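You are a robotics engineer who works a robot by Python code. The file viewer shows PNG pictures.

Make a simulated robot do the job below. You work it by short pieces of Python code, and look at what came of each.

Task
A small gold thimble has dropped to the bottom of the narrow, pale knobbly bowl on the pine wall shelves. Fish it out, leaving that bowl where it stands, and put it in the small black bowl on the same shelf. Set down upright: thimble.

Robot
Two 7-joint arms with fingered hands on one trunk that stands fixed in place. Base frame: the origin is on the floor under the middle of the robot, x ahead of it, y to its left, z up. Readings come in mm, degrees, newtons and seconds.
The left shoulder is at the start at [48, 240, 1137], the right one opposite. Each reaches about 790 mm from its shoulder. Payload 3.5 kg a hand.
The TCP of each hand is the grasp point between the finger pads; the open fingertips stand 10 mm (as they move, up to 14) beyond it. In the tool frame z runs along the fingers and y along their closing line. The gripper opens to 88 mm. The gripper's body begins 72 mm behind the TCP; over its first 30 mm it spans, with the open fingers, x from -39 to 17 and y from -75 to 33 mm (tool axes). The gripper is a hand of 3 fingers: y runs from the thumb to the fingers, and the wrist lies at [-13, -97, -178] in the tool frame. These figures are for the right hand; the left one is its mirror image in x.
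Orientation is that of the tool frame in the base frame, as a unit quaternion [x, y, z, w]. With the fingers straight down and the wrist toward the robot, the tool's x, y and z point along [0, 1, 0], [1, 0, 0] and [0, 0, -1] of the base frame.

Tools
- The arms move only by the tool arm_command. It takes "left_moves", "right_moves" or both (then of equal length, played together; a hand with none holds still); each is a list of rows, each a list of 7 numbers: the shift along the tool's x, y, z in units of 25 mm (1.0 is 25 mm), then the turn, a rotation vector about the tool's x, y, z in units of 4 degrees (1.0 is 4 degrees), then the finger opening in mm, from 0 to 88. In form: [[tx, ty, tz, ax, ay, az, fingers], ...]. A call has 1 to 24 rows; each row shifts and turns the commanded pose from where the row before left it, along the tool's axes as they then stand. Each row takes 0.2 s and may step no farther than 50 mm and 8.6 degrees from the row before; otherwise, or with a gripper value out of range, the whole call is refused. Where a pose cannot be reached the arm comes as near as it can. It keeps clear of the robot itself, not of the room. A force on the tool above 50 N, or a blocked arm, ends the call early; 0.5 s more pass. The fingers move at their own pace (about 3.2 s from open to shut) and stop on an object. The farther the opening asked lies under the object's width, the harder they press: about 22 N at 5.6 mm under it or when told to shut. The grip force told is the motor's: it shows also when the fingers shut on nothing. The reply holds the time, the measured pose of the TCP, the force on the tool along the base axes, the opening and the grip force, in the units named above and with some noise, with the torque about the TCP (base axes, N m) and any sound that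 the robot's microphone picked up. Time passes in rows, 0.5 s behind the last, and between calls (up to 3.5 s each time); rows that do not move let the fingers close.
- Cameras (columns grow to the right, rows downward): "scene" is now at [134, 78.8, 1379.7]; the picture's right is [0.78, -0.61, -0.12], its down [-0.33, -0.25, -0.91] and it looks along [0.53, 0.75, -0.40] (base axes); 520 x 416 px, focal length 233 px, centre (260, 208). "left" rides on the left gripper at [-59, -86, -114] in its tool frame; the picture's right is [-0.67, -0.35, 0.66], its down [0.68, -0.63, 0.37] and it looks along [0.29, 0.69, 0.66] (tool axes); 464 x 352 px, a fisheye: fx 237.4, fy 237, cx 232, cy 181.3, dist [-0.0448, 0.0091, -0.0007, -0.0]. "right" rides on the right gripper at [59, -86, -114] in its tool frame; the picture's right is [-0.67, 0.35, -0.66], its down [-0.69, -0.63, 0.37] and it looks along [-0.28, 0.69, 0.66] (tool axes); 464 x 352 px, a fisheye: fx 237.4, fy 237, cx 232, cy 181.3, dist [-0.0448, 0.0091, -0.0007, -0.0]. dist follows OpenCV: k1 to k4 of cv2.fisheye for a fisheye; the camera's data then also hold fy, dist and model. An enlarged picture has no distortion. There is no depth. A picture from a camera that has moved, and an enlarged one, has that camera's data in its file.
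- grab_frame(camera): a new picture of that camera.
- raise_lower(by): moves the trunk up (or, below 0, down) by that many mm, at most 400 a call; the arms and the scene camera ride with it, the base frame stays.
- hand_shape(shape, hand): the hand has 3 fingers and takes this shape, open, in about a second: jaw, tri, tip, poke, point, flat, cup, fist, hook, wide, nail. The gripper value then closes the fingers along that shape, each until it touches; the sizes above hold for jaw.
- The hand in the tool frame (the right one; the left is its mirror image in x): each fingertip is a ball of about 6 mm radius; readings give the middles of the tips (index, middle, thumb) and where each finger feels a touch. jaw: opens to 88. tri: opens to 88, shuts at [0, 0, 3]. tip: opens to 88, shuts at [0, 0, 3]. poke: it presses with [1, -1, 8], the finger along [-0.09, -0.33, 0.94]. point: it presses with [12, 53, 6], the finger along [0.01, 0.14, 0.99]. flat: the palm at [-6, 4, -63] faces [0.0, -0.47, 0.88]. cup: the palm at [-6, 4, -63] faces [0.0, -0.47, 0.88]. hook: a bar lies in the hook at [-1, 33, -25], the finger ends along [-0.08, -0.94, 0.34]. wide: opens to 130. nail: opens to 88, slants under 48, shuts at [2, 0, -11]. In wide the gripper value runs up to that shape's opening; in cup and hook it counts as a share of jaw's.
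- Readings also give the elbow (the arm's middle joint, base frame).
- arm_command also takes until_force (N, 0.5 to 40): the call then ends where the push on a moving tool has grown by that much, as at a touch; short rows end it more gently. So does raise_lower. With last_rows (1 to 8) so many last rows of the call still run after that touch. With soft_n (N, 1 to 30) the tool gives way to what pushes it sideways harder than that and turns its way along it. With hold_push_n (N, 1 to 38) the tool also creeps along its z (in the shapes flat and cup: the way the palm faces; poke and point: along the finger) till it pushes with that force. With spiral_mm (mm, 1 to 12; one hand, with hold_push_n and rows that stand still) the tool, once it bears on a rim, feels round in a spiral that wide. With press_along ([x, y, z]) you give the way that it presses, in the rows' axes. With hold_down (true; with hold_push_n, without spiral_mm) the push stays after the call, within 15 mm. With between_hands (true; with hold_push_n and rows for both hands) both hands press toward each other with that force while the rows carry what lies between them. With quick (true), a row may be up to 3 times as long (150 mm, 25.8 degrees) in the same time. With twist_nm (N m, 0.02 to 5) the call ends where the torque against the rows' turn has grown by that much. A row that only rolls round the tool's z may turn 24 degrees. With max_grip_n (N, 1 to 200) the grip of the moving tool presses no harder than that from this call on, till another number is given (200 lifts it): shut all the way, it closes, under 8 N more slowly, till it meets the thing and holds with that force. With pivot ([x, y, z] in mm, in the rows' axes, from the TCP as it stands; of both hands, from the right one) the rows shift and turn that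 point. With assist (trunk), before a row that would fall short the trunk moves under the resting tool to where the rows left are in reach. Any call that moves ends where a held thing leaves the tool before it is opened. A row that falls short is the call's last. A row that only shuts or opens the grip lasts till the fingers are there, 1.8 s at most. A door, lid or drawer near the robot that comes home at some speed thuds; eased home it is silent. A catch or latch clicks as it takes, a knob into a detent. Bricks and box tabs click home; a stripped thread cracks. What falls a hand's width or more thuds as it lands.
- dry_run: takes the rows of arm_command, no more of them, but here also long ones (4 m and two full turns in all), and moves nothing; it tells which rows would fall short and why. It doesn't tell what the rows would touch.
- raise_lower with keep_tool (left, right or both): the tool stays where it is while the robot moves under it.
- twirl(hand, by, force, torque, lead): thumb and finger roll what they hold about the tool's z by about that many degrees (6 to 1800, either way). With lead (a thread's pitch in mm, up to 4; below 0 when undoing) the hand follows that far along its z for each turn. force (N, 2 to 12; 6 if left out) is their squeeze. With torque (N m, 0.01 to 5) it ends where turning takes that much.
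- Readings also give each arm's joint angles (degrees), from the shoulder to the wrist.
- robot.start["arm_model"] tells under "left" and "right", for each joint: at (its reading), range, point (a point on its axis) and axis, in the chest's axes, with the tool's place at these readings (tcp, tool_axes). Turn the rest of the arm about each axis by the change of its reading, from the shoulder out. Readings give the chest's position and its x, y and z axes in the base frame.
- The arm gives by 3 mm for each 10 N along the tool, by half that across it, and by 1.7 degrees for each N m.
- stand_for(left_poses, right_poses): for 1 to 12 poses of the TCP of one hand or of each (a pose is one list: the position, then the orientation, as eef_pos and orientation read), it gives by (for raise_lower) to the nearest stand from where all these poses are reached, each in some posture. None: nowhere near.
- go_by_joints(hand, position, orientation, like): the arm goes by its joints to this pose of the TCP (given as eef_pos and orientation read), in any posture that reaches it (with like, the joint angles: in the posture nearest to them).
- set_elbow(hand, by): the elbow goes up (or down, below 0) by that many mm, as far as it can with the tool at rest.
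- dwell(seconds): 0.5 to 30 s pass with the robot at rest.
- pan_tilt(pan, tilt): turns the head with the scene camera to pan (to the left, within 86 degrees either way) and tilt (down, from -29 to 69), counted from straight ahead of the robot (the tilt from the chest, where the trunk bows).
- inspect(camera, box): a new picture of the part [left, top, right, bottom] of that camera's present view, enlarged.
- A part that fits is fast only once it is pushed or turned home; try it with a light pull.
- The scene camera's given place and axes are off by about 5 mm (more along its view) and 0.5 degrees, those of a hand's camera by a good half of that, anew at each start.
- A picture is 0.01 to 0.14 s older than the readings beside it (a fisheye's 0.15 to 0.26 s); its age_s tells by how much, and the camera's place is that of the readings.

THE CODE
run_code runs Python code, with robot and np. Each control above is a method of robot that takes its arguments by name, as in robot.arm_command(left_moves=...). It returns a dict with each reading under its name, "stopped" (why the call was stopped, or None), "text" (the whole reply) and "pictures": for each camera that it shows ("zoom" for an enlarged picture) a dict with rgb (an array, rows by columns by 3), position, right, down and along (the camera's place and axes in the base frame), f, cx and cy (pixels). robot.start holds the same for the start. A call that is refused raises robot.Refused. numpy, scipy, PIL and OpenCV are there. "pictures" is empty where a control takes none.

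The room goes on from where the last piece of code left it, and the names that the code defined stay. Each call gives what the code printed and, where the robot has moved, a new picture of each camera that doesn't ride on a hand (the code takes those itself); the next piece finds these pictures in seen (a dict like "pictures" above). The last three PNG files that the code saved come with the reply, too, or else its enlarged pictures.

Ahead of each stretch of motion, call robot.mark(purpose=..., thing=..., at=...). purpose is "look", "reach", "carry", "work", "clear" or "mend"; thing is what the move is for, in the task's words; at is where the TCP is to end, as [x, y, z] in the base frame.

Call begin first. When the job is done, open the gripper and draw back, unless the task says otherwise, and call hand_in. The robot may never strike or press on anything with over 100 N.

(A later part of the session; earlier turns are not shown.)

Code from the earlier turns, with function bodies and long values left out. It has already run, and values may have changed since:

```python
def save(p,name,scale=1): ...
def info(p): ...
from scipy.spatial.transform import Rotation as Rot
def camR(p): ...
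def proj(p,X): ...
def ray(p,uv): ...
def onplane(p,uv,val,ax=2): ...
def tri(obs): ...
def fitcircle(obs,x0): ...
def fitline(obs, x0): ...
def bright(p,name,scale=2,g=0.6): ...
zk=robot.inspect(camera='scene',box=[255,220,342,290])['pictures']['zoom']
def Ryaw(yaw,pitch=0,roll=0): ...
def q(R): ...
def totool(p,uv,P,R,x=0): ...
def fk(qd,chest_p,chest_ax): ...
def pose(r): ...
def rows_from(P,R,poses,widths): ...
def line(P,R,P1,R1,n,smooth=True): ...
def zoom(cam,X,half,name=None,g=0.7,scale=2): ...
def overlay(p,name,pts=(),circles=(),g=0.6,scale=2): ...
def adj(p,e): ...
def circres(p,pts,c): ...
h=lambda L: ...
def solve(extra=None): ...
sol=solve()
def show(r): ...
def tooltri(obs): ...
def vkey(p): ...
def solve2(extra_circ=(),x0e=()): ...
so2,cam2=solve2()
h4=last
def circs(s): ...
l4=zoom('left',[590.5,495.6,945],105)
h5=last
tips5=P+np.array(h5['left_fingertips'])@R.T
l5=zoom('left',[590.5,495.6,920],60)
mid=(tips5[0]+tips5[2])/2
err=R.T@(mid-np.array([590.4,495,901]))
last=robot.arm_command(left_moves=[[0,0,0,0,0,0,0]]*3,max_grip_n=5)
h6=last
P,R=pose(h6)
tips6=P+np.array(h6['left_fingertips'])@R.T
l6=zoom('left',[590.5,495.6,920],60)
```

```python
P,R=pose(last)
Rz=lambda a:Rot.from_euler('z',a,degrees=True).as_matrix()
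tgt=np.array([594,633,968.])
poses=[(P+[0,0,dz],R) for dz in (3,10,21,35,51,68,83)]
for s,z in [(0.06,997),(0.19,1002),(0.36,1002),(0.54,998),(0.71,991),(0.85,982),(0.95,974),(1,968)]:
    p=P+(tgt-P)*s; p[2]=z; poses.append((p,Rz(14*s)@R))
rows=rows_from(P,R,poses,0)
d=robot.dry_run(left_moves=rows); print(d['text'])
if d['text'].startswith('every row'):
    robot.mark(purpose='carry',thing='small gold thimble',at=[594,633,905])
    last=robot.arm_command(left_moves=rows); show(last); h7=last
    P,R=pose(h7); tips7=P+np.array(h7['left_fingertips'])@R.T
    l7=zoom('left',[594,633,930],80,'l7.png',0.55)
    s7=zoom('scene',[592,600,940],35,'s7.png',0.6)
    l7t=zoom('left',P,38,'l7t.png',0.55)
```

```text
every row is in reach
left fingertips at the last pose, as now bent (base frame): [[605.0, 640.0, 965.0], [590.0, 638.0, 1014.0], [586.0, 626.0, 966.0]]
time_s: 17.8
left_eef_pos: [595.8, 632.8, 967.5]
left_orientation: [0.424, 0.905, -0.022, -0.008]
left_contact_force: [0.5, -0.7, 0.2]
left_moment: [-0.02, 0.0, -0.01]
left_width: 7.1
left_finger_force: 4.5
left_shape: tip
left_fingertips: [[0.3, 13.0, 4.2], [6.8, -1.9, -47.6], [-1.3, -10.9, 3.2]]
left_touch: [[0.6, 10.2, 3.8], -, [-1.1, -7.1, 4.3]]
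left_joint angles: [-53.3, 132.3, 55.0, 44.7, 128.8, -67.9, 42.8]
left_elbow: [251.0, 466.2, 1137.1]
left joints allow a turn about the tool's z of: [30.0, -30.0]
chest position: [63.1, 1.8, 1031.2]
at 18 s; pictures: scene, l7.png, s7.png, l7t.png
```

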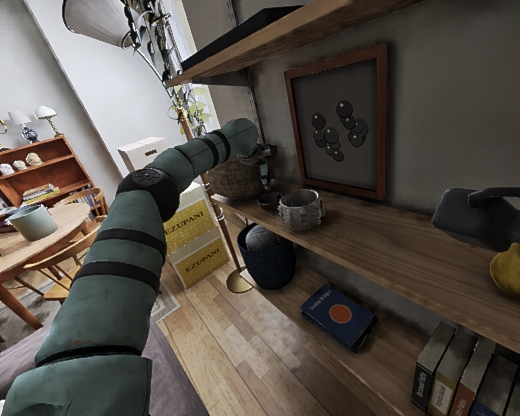

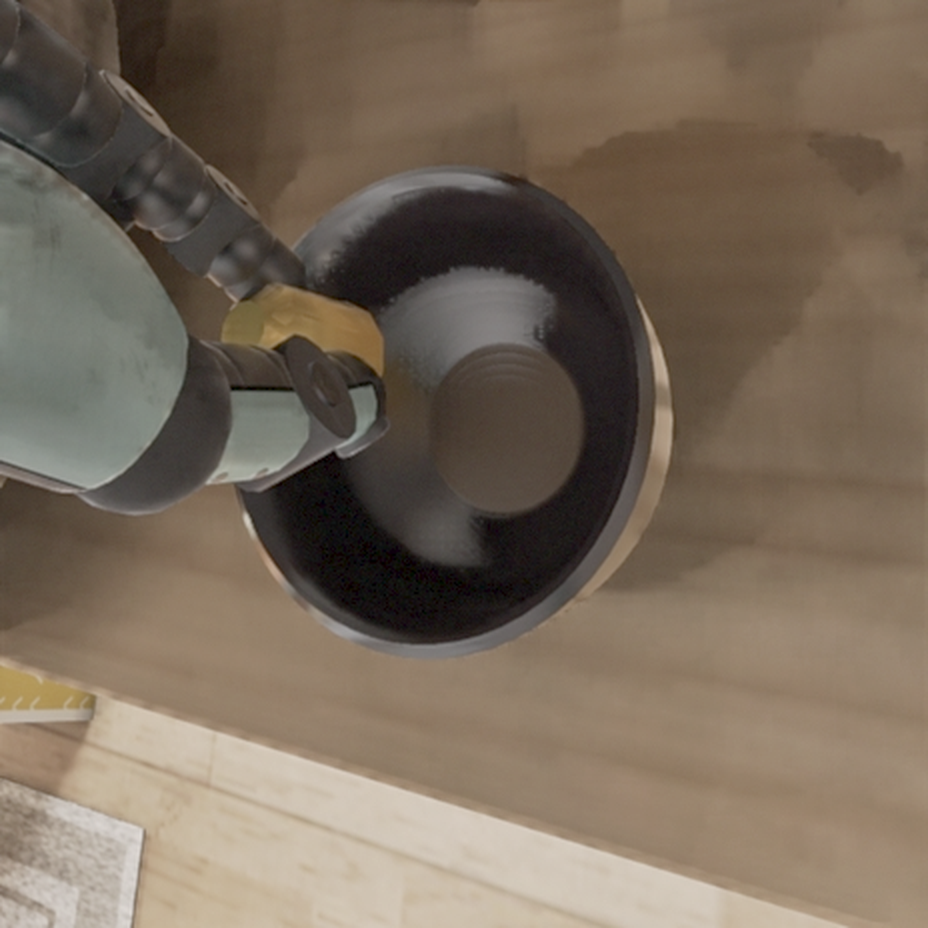

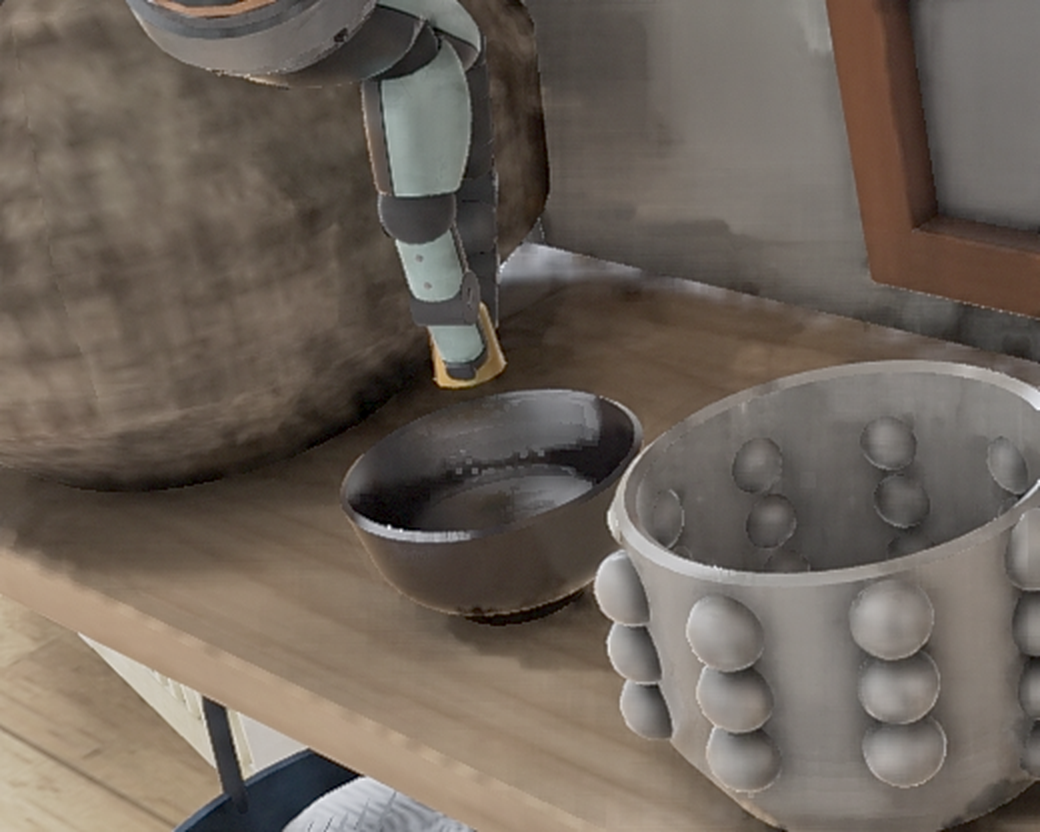

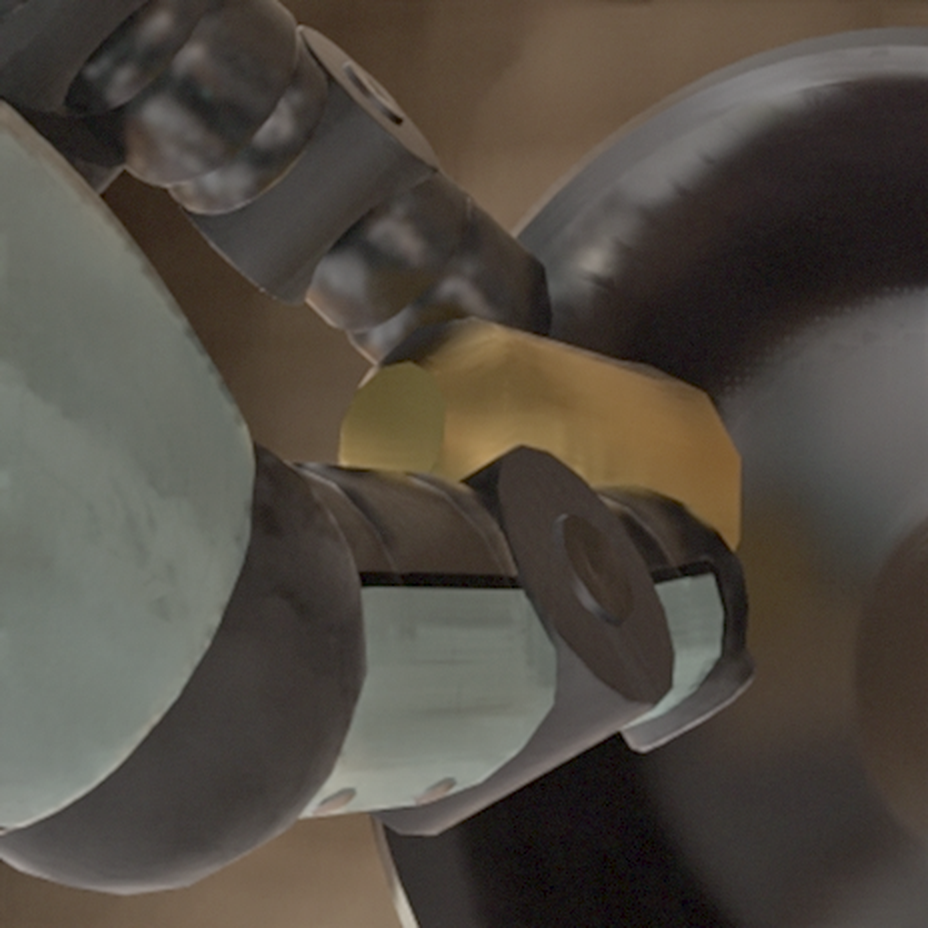

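```python
blk2=[('S',zk,h([(335,214),(250,230),(420,229),(191,297),(467,283),(330,365),(240,348),(420,341)])),
 ('S',s7,h([(560,390),(470,402),(390,438),(341,495),(642,432),(430,541),(520,527),(590,495)])),
 ('L',l7,h([(450,166),(350,196),(300,240),(560,201),(630,288),(654,400),(630,518),(570,605),(430,659),(340,635),(275,568)]))]
bfl=[('L',l7,h([(510,343),(455,370),(428,430),(450,492),(500,516),(560,488),(584,430),(565,372)]))]
so3,cam3=solve2([(bfl,lambda x:(x[23],x[24],x[27],x[28]))],[893,17])
P,R=pose(h7); L=adj(l7t,so2[:6]); S=adj(s7,so3[6:12])
# thimble as grasped
c=P+R@np.array([-0.2,1.2,3.0]); print(c)
P6,R6=pose(h6); hb=(P6+R6@np.array([-0.2,1.2,3.0]))[2]-so3[16]; print('base below pinch',hb)
cs=[(c[0],c[1],c[2]-hb,9.1),(c[0],c[1],c[2]-hb+21.1,3.9)]
overlay(L,'o7.png',circles=cs,g=.55); 
s7b=zoom('scene',c,18); overlay(adj(s7b,so3[6:12]),'o7s.png',circles=cs,g=.55)
r7=zoom('right',c,20,'r7.png',0.55)
```

```text
L [-0.84  0.56 -1.84  0.1   0.21  0.05] S [-1.96 -1.95  2.99 -0.31  0.46  0.14]
cx 590.0 +- 0.9; cy 495.2 +- 1.1; zrim 960.1 +- 1.1; rrim 49.0 +- 0.2; zfloor 888.8 +- 1.4; rfloor 35.5 +- 0.2; tx 590.2 +- 0.9; ty 495.4 +- 1.1; rbase 9.2 +- 0.3; ztop 910.0 +- 1.5; rtop 3.9 +- 0.1; bx 595.6 +- 1.1; by 638.2 +- 1.6; bz 921.2 +- 1.5; br 41.5 +- 0.3; e 888.4 +- 1.6; e 16.3 +- 0.1; 
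rms 0.8134865695544716 3.4366995578422617
[ 134.    78.8 1379.7] [ 0.05 -0.04  0.02  0.03 -0.    0.12]
[ 212.1   78.4 1249.9] [ 0.04  0.06  0.    0.02 -0.05  0.02]
[ 213.6   78.9 1250.1] [ 0.07  0.13  0.    0.04 -0.01 -0.07]
[ 260.6  381.2 1144.1] [-0.16  0.33  0.01  0.18  0.14  0.02]
[ 261.7  381.6 1242.7] [-0.14  0.16  0.02  0.06  0.1   0.04]
[ 558.4  396.1 1092.5] [-0.56  0.17 -0.48  0.05  0.17 -0.04]
[ 560.4  392.  1148.6] [ 0.48  0.11  0.33 -0.01 -0.16  0.07]
[ 568.4  536.2 1085.8] [ 0.31 -0.5  -0.21 -0.11 -0.06  0.01]
[596.74964962 633.31426319 964.44816466]
base below pinch 11.64277816623553
Traceback (most recent call last):
  File "code23", line 14, in <module>
    r7=zoom('right',c,20,'r7.png',0.55)
  File "code11", line 21, in zoom
    z=robot.inspect(camera=cam,box=box)['pictures']['zoom']
      ~~~~~~~~~~~~~^^^^^^^^^^^^^^^^^^^^
Refused: -20 is not a number from 0 to 352
at 18 s; pictures: o7.png, o7s.png
```

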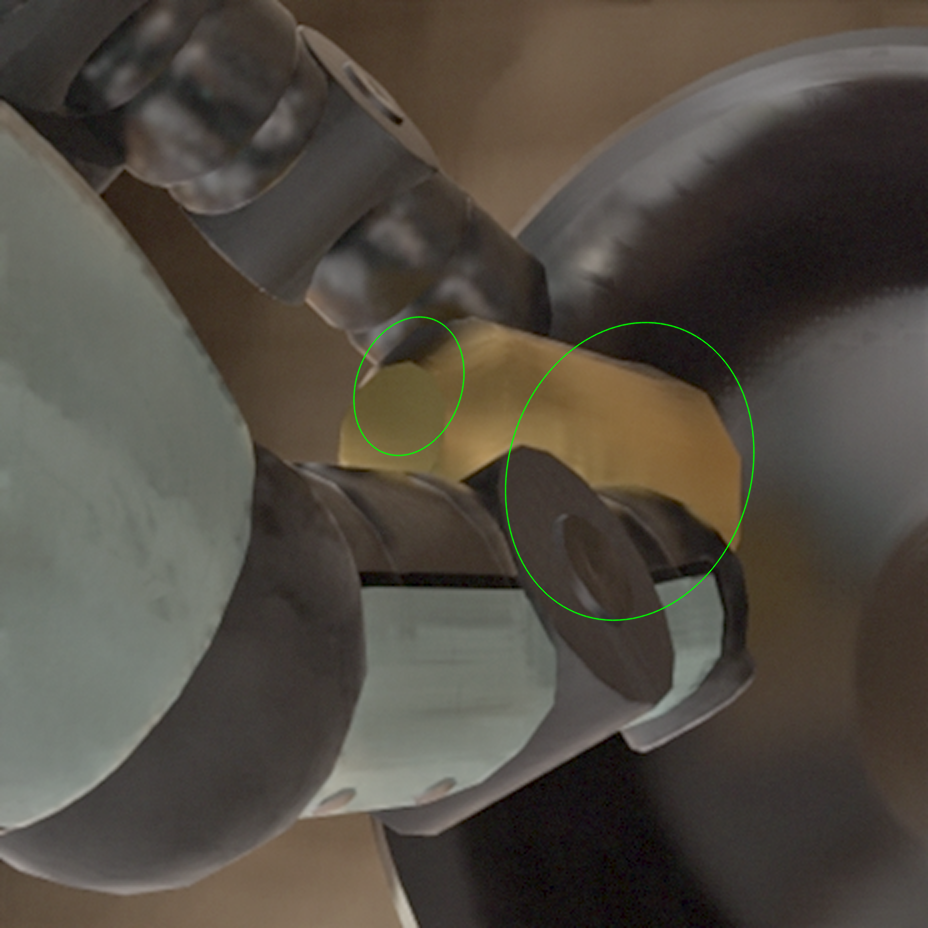

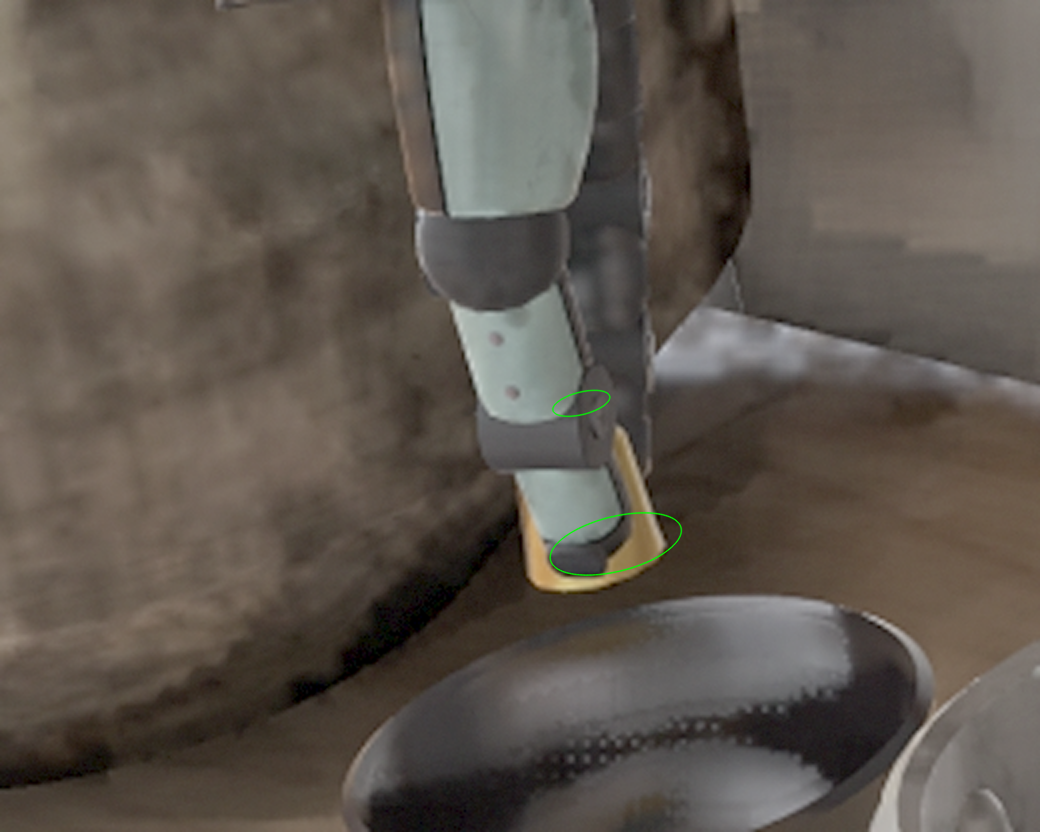

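```python
P,R=pose(last)
xy=np.array([596.2,636.8])
poses=[]
for s,z in [(0.3,957),(0.6,945),(0.85,933),(1,922),(1,914),(1,910),(1,907.5),(1,906),(1,904.8),(1,903.8),(1,902.8),(1,901.8),(1,900.8),(1,899.8),(1,898.8)]:
    poses.append((np.r_[P[:2]+(xy-P[:2])*s,z],R))
rows=rows_from(P,R,poses,0)
d=robot.dry_run(left_moves=rows); print(d['text'])
if d['text'].startswith('every row'):
    robot.mark(purpose='carry',thing='small gold thimble',at=[596.2,636.8,903])
    last=robot.arm_command(left_moves=rows,until_force=2); show(last); print(last['stopped']); h8=last
    P,R=pose(h8)
    l8=zoom('left',[595,637,905],65,'l8.png',0.55)
    s8=zoom('scene',[595,637,920],25,'s8.png',0.6)
    l8t=zoom('left',P,38,'l8t.png',0.55)
```

```text
every row is in reach
left fingertips at the last pose, as now bent (base frame): [[605.0, 645.0, 896.0], [590.0, 642.0, 948.0], [587.0, 629.0, 898.0]]
time_s: 21.8
left_eef_pos: [597.1, 638.2, 906.0]
left_orientation: [0.425, 0.905, -0.02, -0.007]
left_contact_force: [-0.7, -0.1, 2.3]
left_moment: [0.02, 0.0, 0.0]
left_width: 7.7
left_finger_force: 4.7
left_shape: tip
left_fingertips: [[0.3, 13.0, 4.2], [6.8, -1.9, -47.6], [-0.5, -11.0, 3.1]]
left_touch: [[1.0, 10.2, 3.9], -, [1.3, -7.0, 3.2]]
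left_joint angles: [-57.7, 133.2, 47.4, 48.1, 131.0, -55.4, 40.7]
left_elbow: [256.8, 469.5, 1124.0]
left joints allow a turn about the tool's z of: [20.0, -40.0]
chest position: [62.3, 2.2, 1028.8]
stopped in row 12 (left hand): the force on the tool changed by as much as was asked; the commanded pose now lies on the row's line, as far along as the tool got
stopped in row 12 (left hand): the force on the tool changed by as much as was asked; the commanded pose now lies on the row's line, as far along as the tool got
at 22 s; pictures: scene, l8.png, s8.png, l8t.png
```

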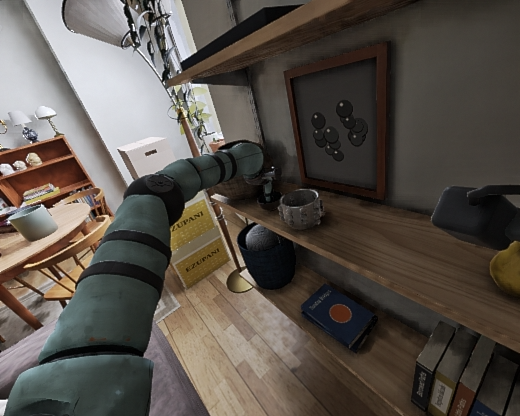

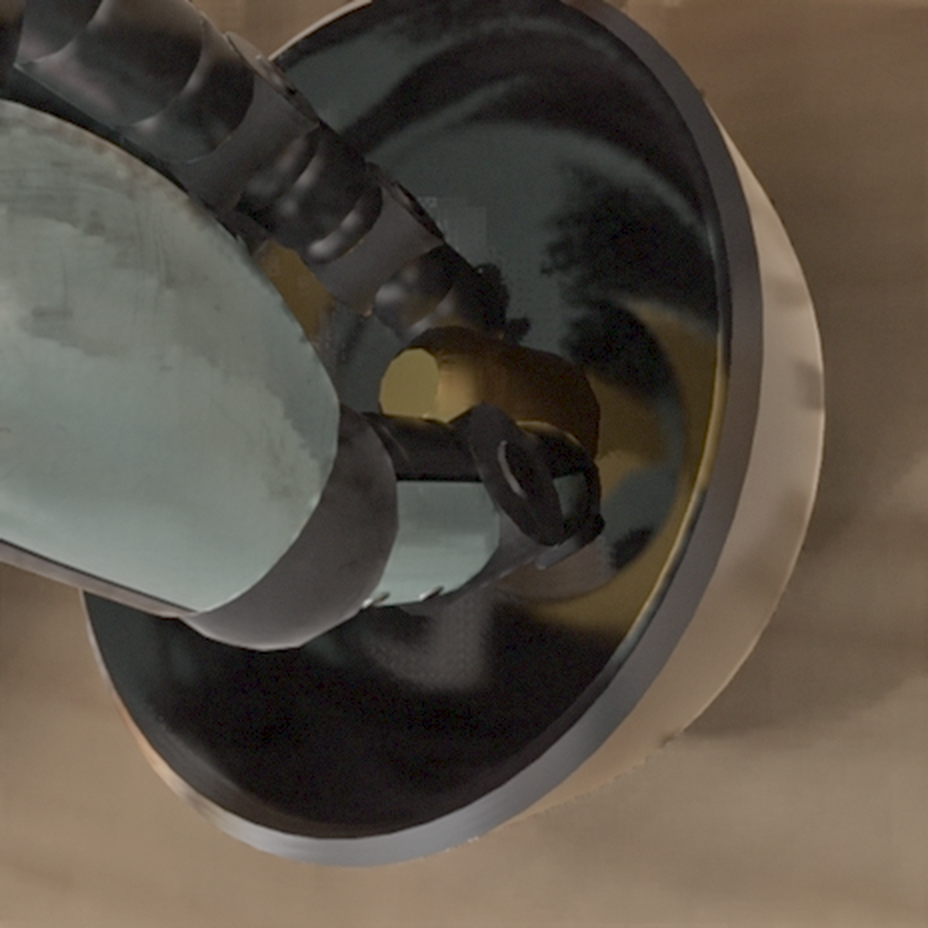

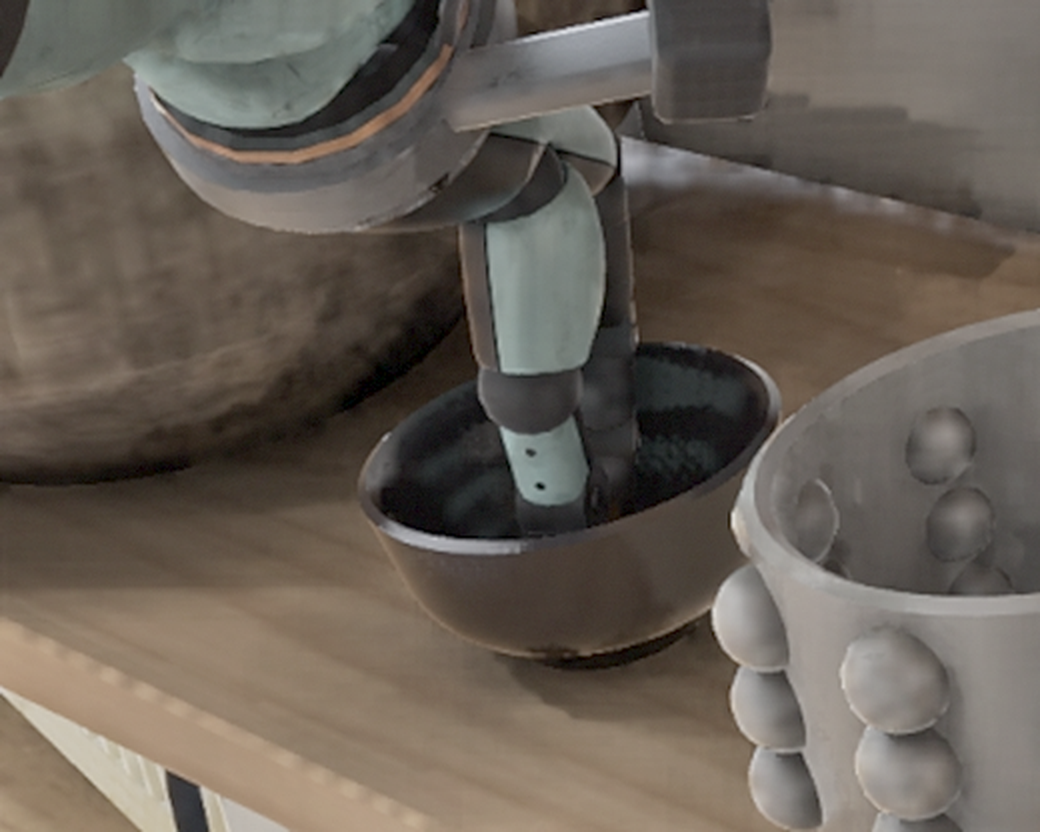

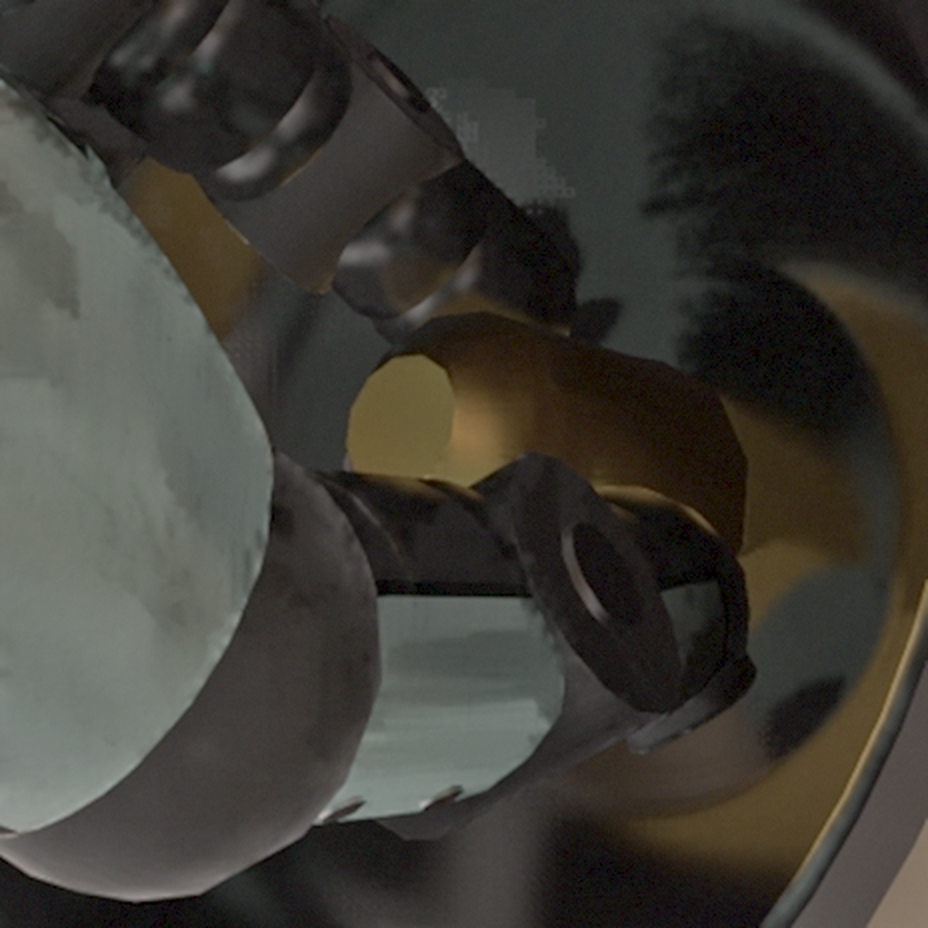

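```python
P,R=pose(last)
robot.mark(purpose='clear',thing='small gold thimble',at=[597,638,985])
last=robot.arm_command(left_moves=[[0,0,0,0,0,0,30]]); show(last)
if last['left_width']>25:
    P,R=pose(last)
    last=robot.arm_command(left_moves=rows_from(P,R,[(P+[0,0,dz],R) for dz in (4,13,28,48,67,79)],[30,30,36,42,48,54])); show(last); h9=last
    l9=zoom('left',[595,638,905],60,'l9.png',0.55)
    l9t=zoom('left',[595,638,900],30,'l9t.png',0.55)
    s9=zoom('scene',[592,570,925],35,'s9.png',0.6)
```

```text
time_s: 23.4
left_eef_pos: [597.0, 638.2, 906.1]
left_orientation: [0.425, 0.905, -0.021, -0.008]
left_contact_force: [0.0, 0.2, 1.6]
left_mean force: [-0.21, -0.04, 0.66]
left_moment: [-0.01, 0.0, 0.0]
left_width: 29.3
left_finger_force: 0.1
left_shape: tip
left_fingertips: [[-0.4, 20.2, 3.6], [6.7, -2.6, -39.8], [0.1, -20.8, 3.2]]
left_touch: [[-0.5, 33.6, -13.7], -, [-3.3, -23.1, 10.1]]
left_joint angles: [-57.7, 133.2, 47.4, 48.1, 131.0, -55.4, 40.7]
left_elbow: [256.8, 469.5, 1124.0]
left joints allow a turn about the tool's z of: [20.0, -40.0]
chest position: [62.4, 2.2, 1028.8]
time_s: 25.2
left_eef_pos: [597.0, 637.6, 983.4]
left_orientation: [0.425, 0.905, -0.021, -0.008]
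left_contact_force: [0.6, -0.4, 0.0]
left_moment: [0.0, 0.04, 0.03]
left_width: 55.1
left_finger_force: 0.1
left_shape: tip
left_fingertips: [[0.9, 33.1, 2.7], [7.2, -2.0, -38.4], [-0.4, -34.0, 3.2]]
left_joint angles: [-51.0, 135.2, 49.4, 39.0, 135.9, -69.4, 38.8]
left_elbow: [264.3, 459.5, 1144.6]
left joints allow a turn about the tool's z of: [20.0, -30.0]
chest position: [62.7, 2.4, 1028.8]
at 25 s; pictures: scene, l9.png, l9t.png, s9.png
```

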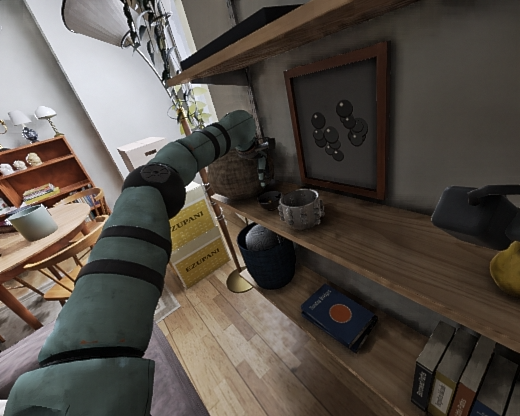

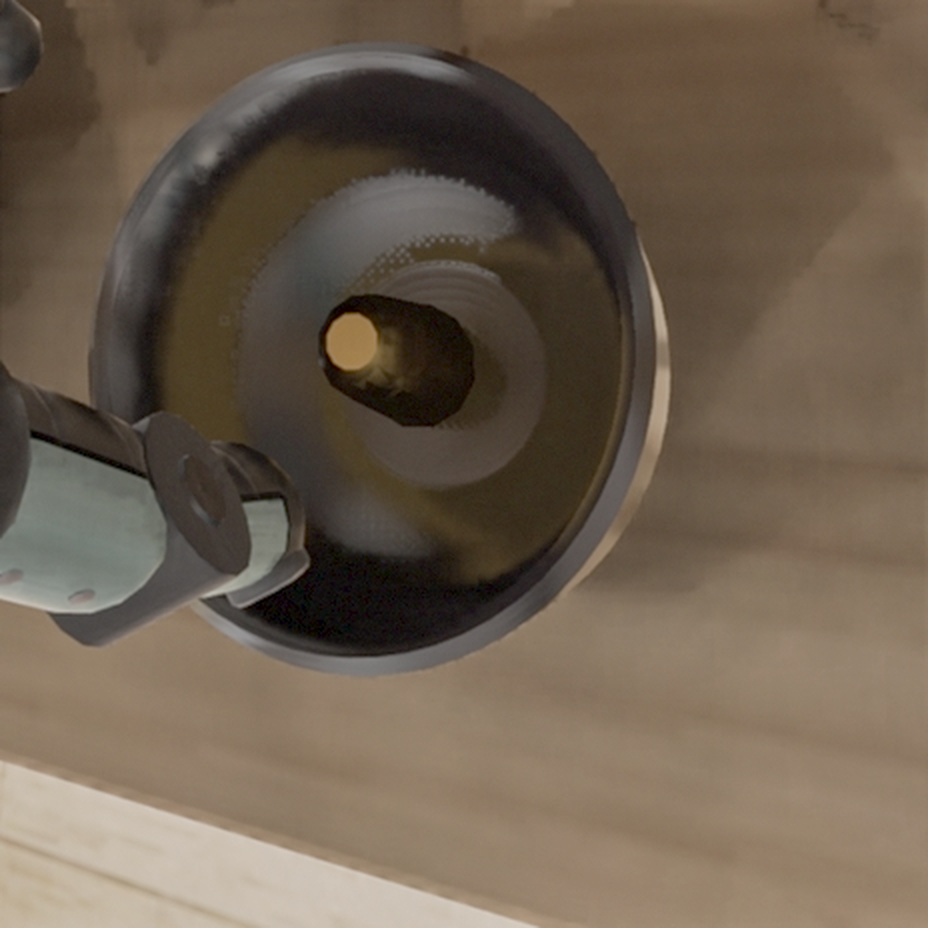

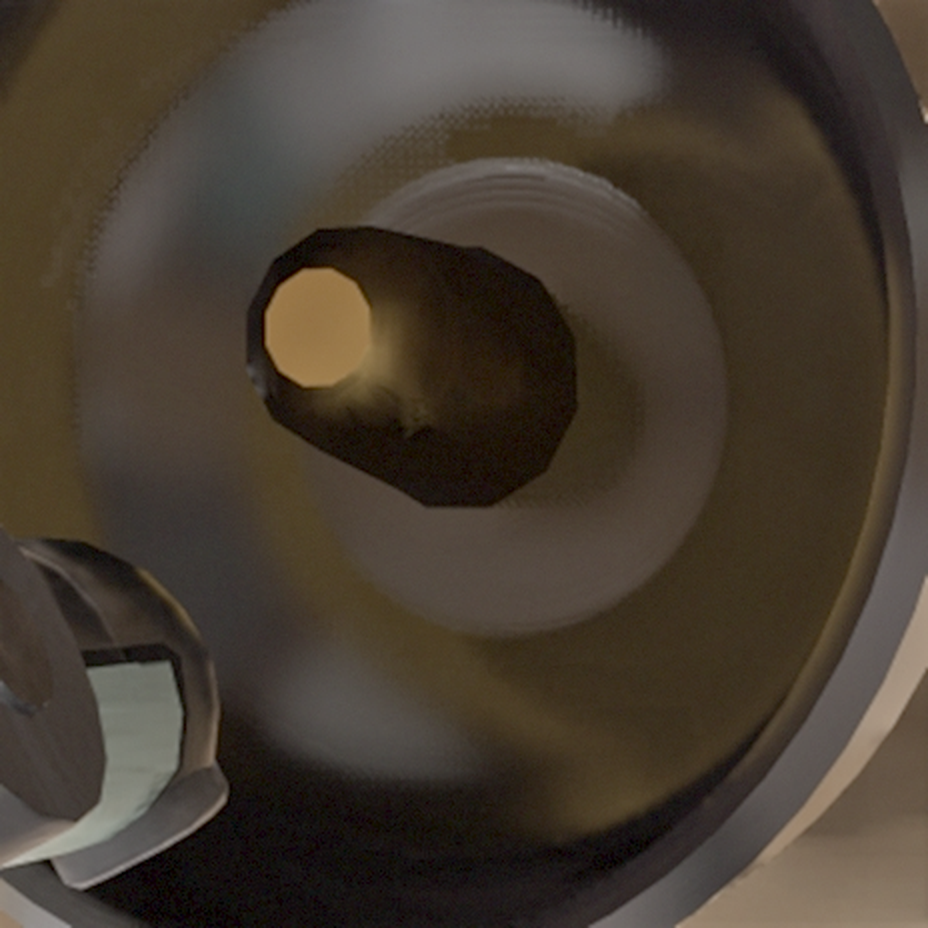

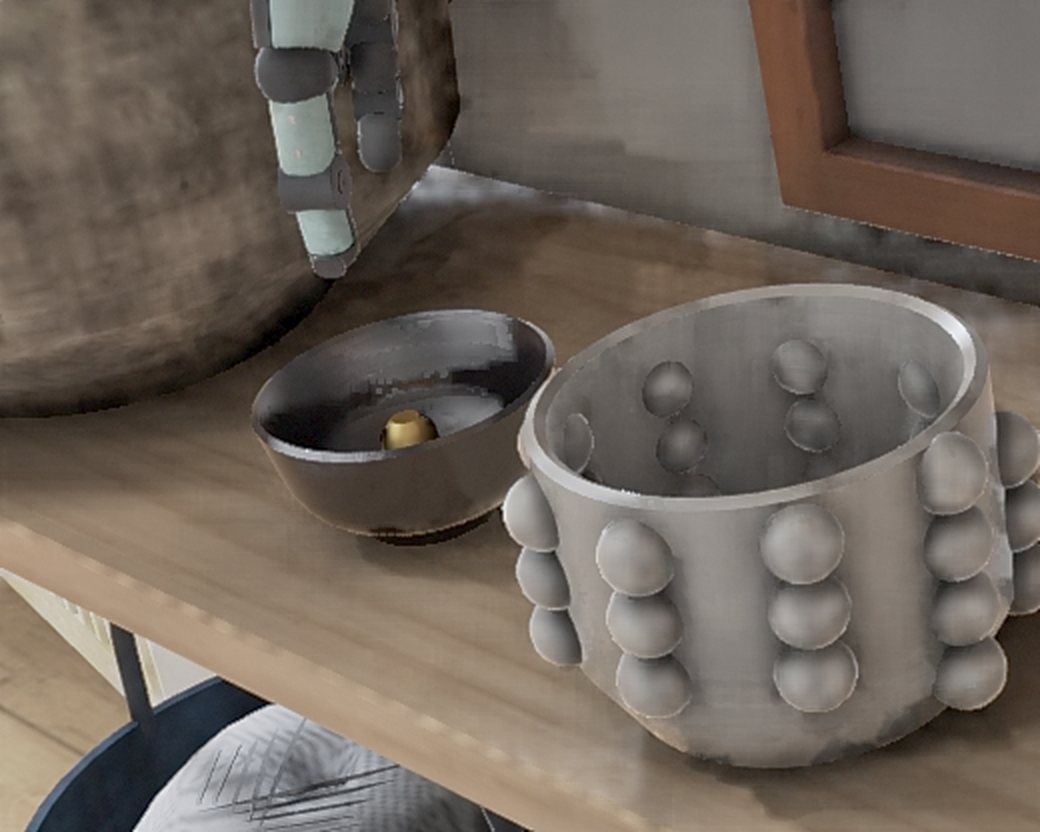

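```python
P,R=pose(last)
rows=rows_from(P,R,line(P,R,[445,545,1025],Rz(-12)@R,8),88)
d=robot.dry_run(left_moves=rows); print(d['text'])
if d['text'].startswith('every row'):
    robot.mark(purpose='clear',thing='small gold thimble',at=[445,545,1025])
    last=robot.arm_command(left_moves=rows); show(last)
s10=zoom('scene',[592,570,925],35)
overlay(adj(s10,so3[6:12]),'s10.png',circles=[tuple(so3[12:16]),tuple(so3[23:27])])
overlay(adj(l9t,so3[:6]),'o9.png',circles=[(*onplane(adj(l9t,so3[:6]),(159,163.5),so3[27]+21.2)[:2],so3[27]+dz,r_) for dz,r_ in ((0,9.2),(21.2,3.9))])
l10=zoom('left',[593,580,915],90,'l10.png',0.6)
```

```text
every row is in reach
left fingertips at the last pose, as now bent (base frame): [[473.0, 559.0, 1022.0], [439.0, 550.0, 1066.0], [413.0, 528.0, 1026.0]]
time_s: 27.1
left_eef_pos: [442.4, 543.7, 1026.8]
left_orientation: [0.515, 0.857, -0.022, -0.01]
left_contact_force: [0.6, 1.0, -0.6]
left_moment: [-0.01, 0.01, 0.02]
left_width: 76.2
left_finger_force: 0.0
left_shape: tip
left_fingertips: [[-0.5, 48.7, 0.4], [7.2, -2.0, -38.4], [0.1, -50.3, 1.4]]
left_joint angles: [-19.2, 95.3, 65.5, 99.4, 117.2, -110.0, 70.7]
left_elbow: [104.1, 538.2, 1074.6]
left joints allow a turn about the tool's z of: [70.0, -70.0]
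chest position: [61.8, 2.6, 1029.3]
at 29 s; pictures: scene, s10.png, o9.png, l10.png
```

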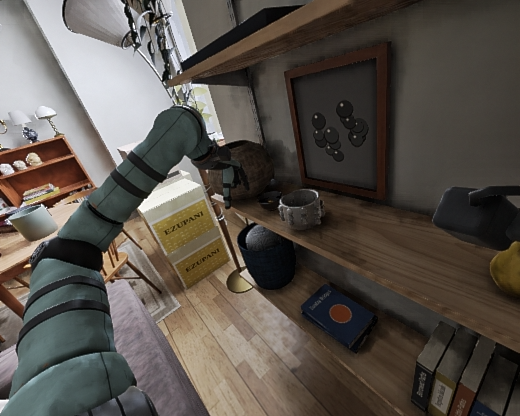

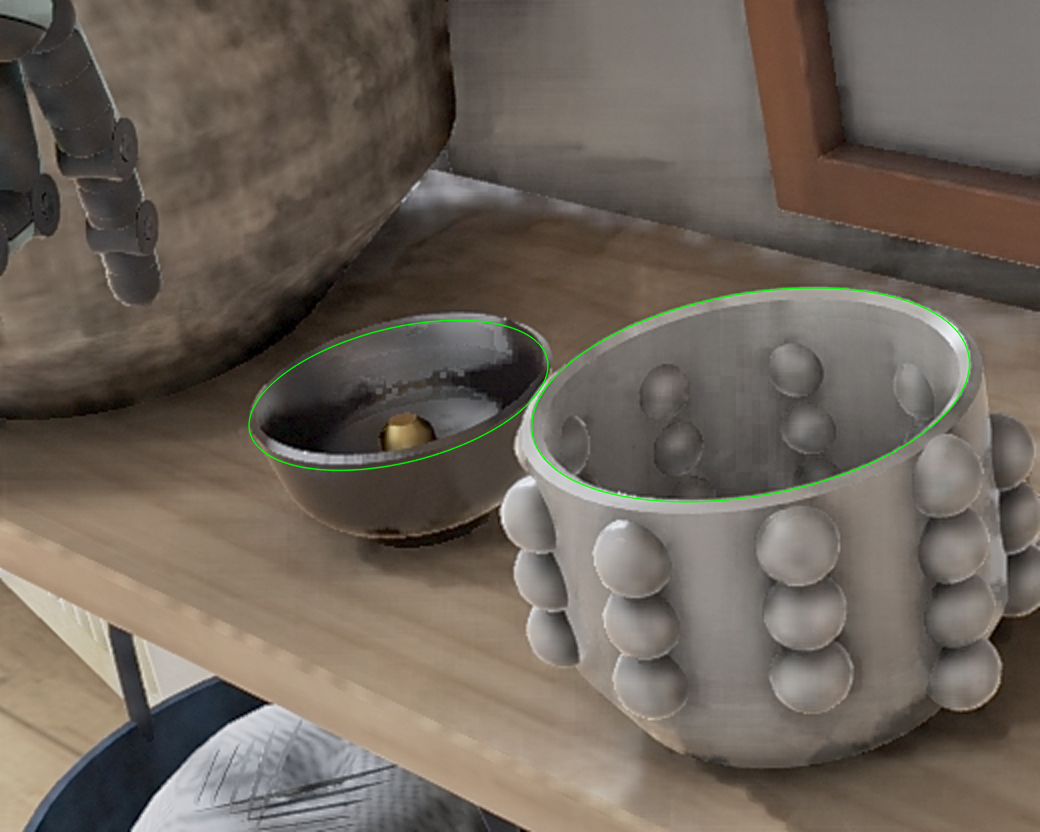

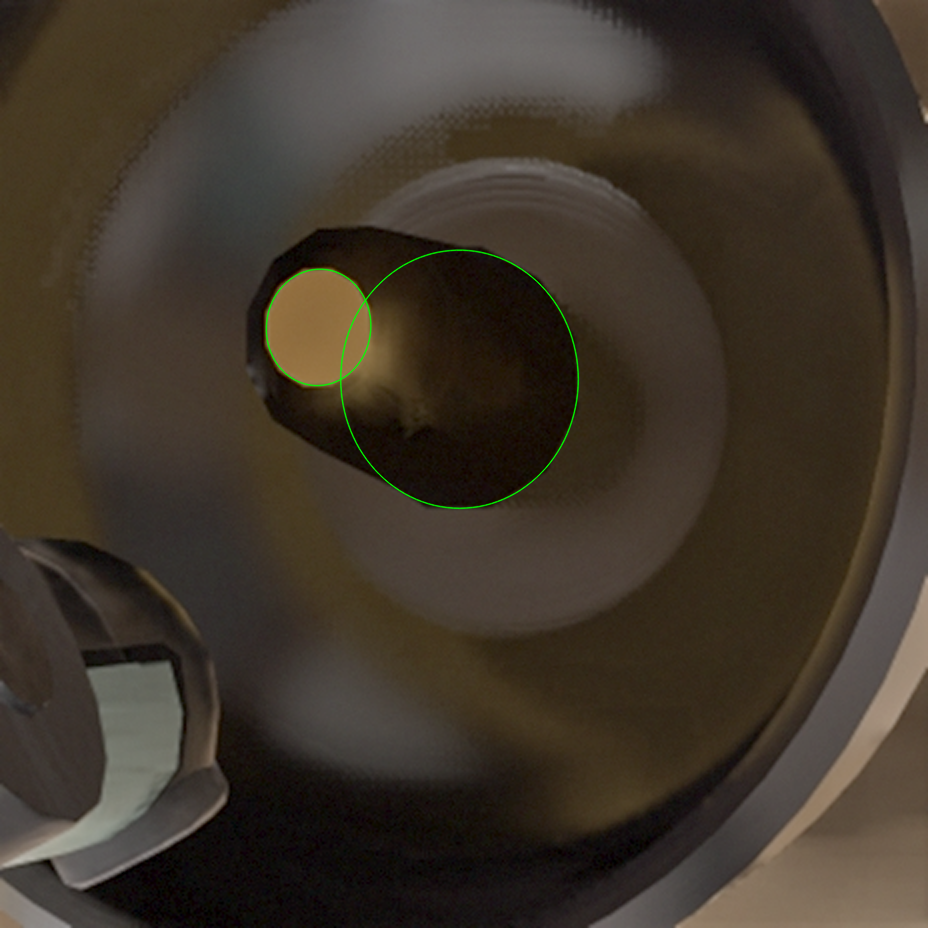

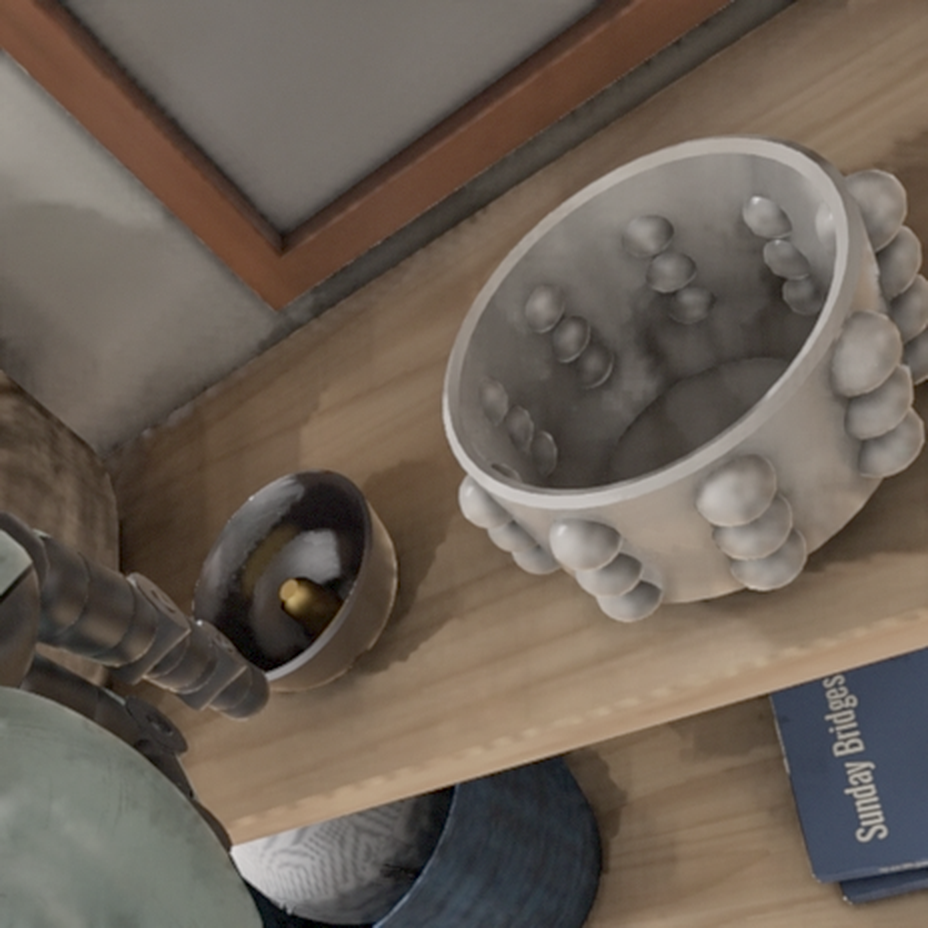

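Request:
hand_in()

```text
Handed in.
```

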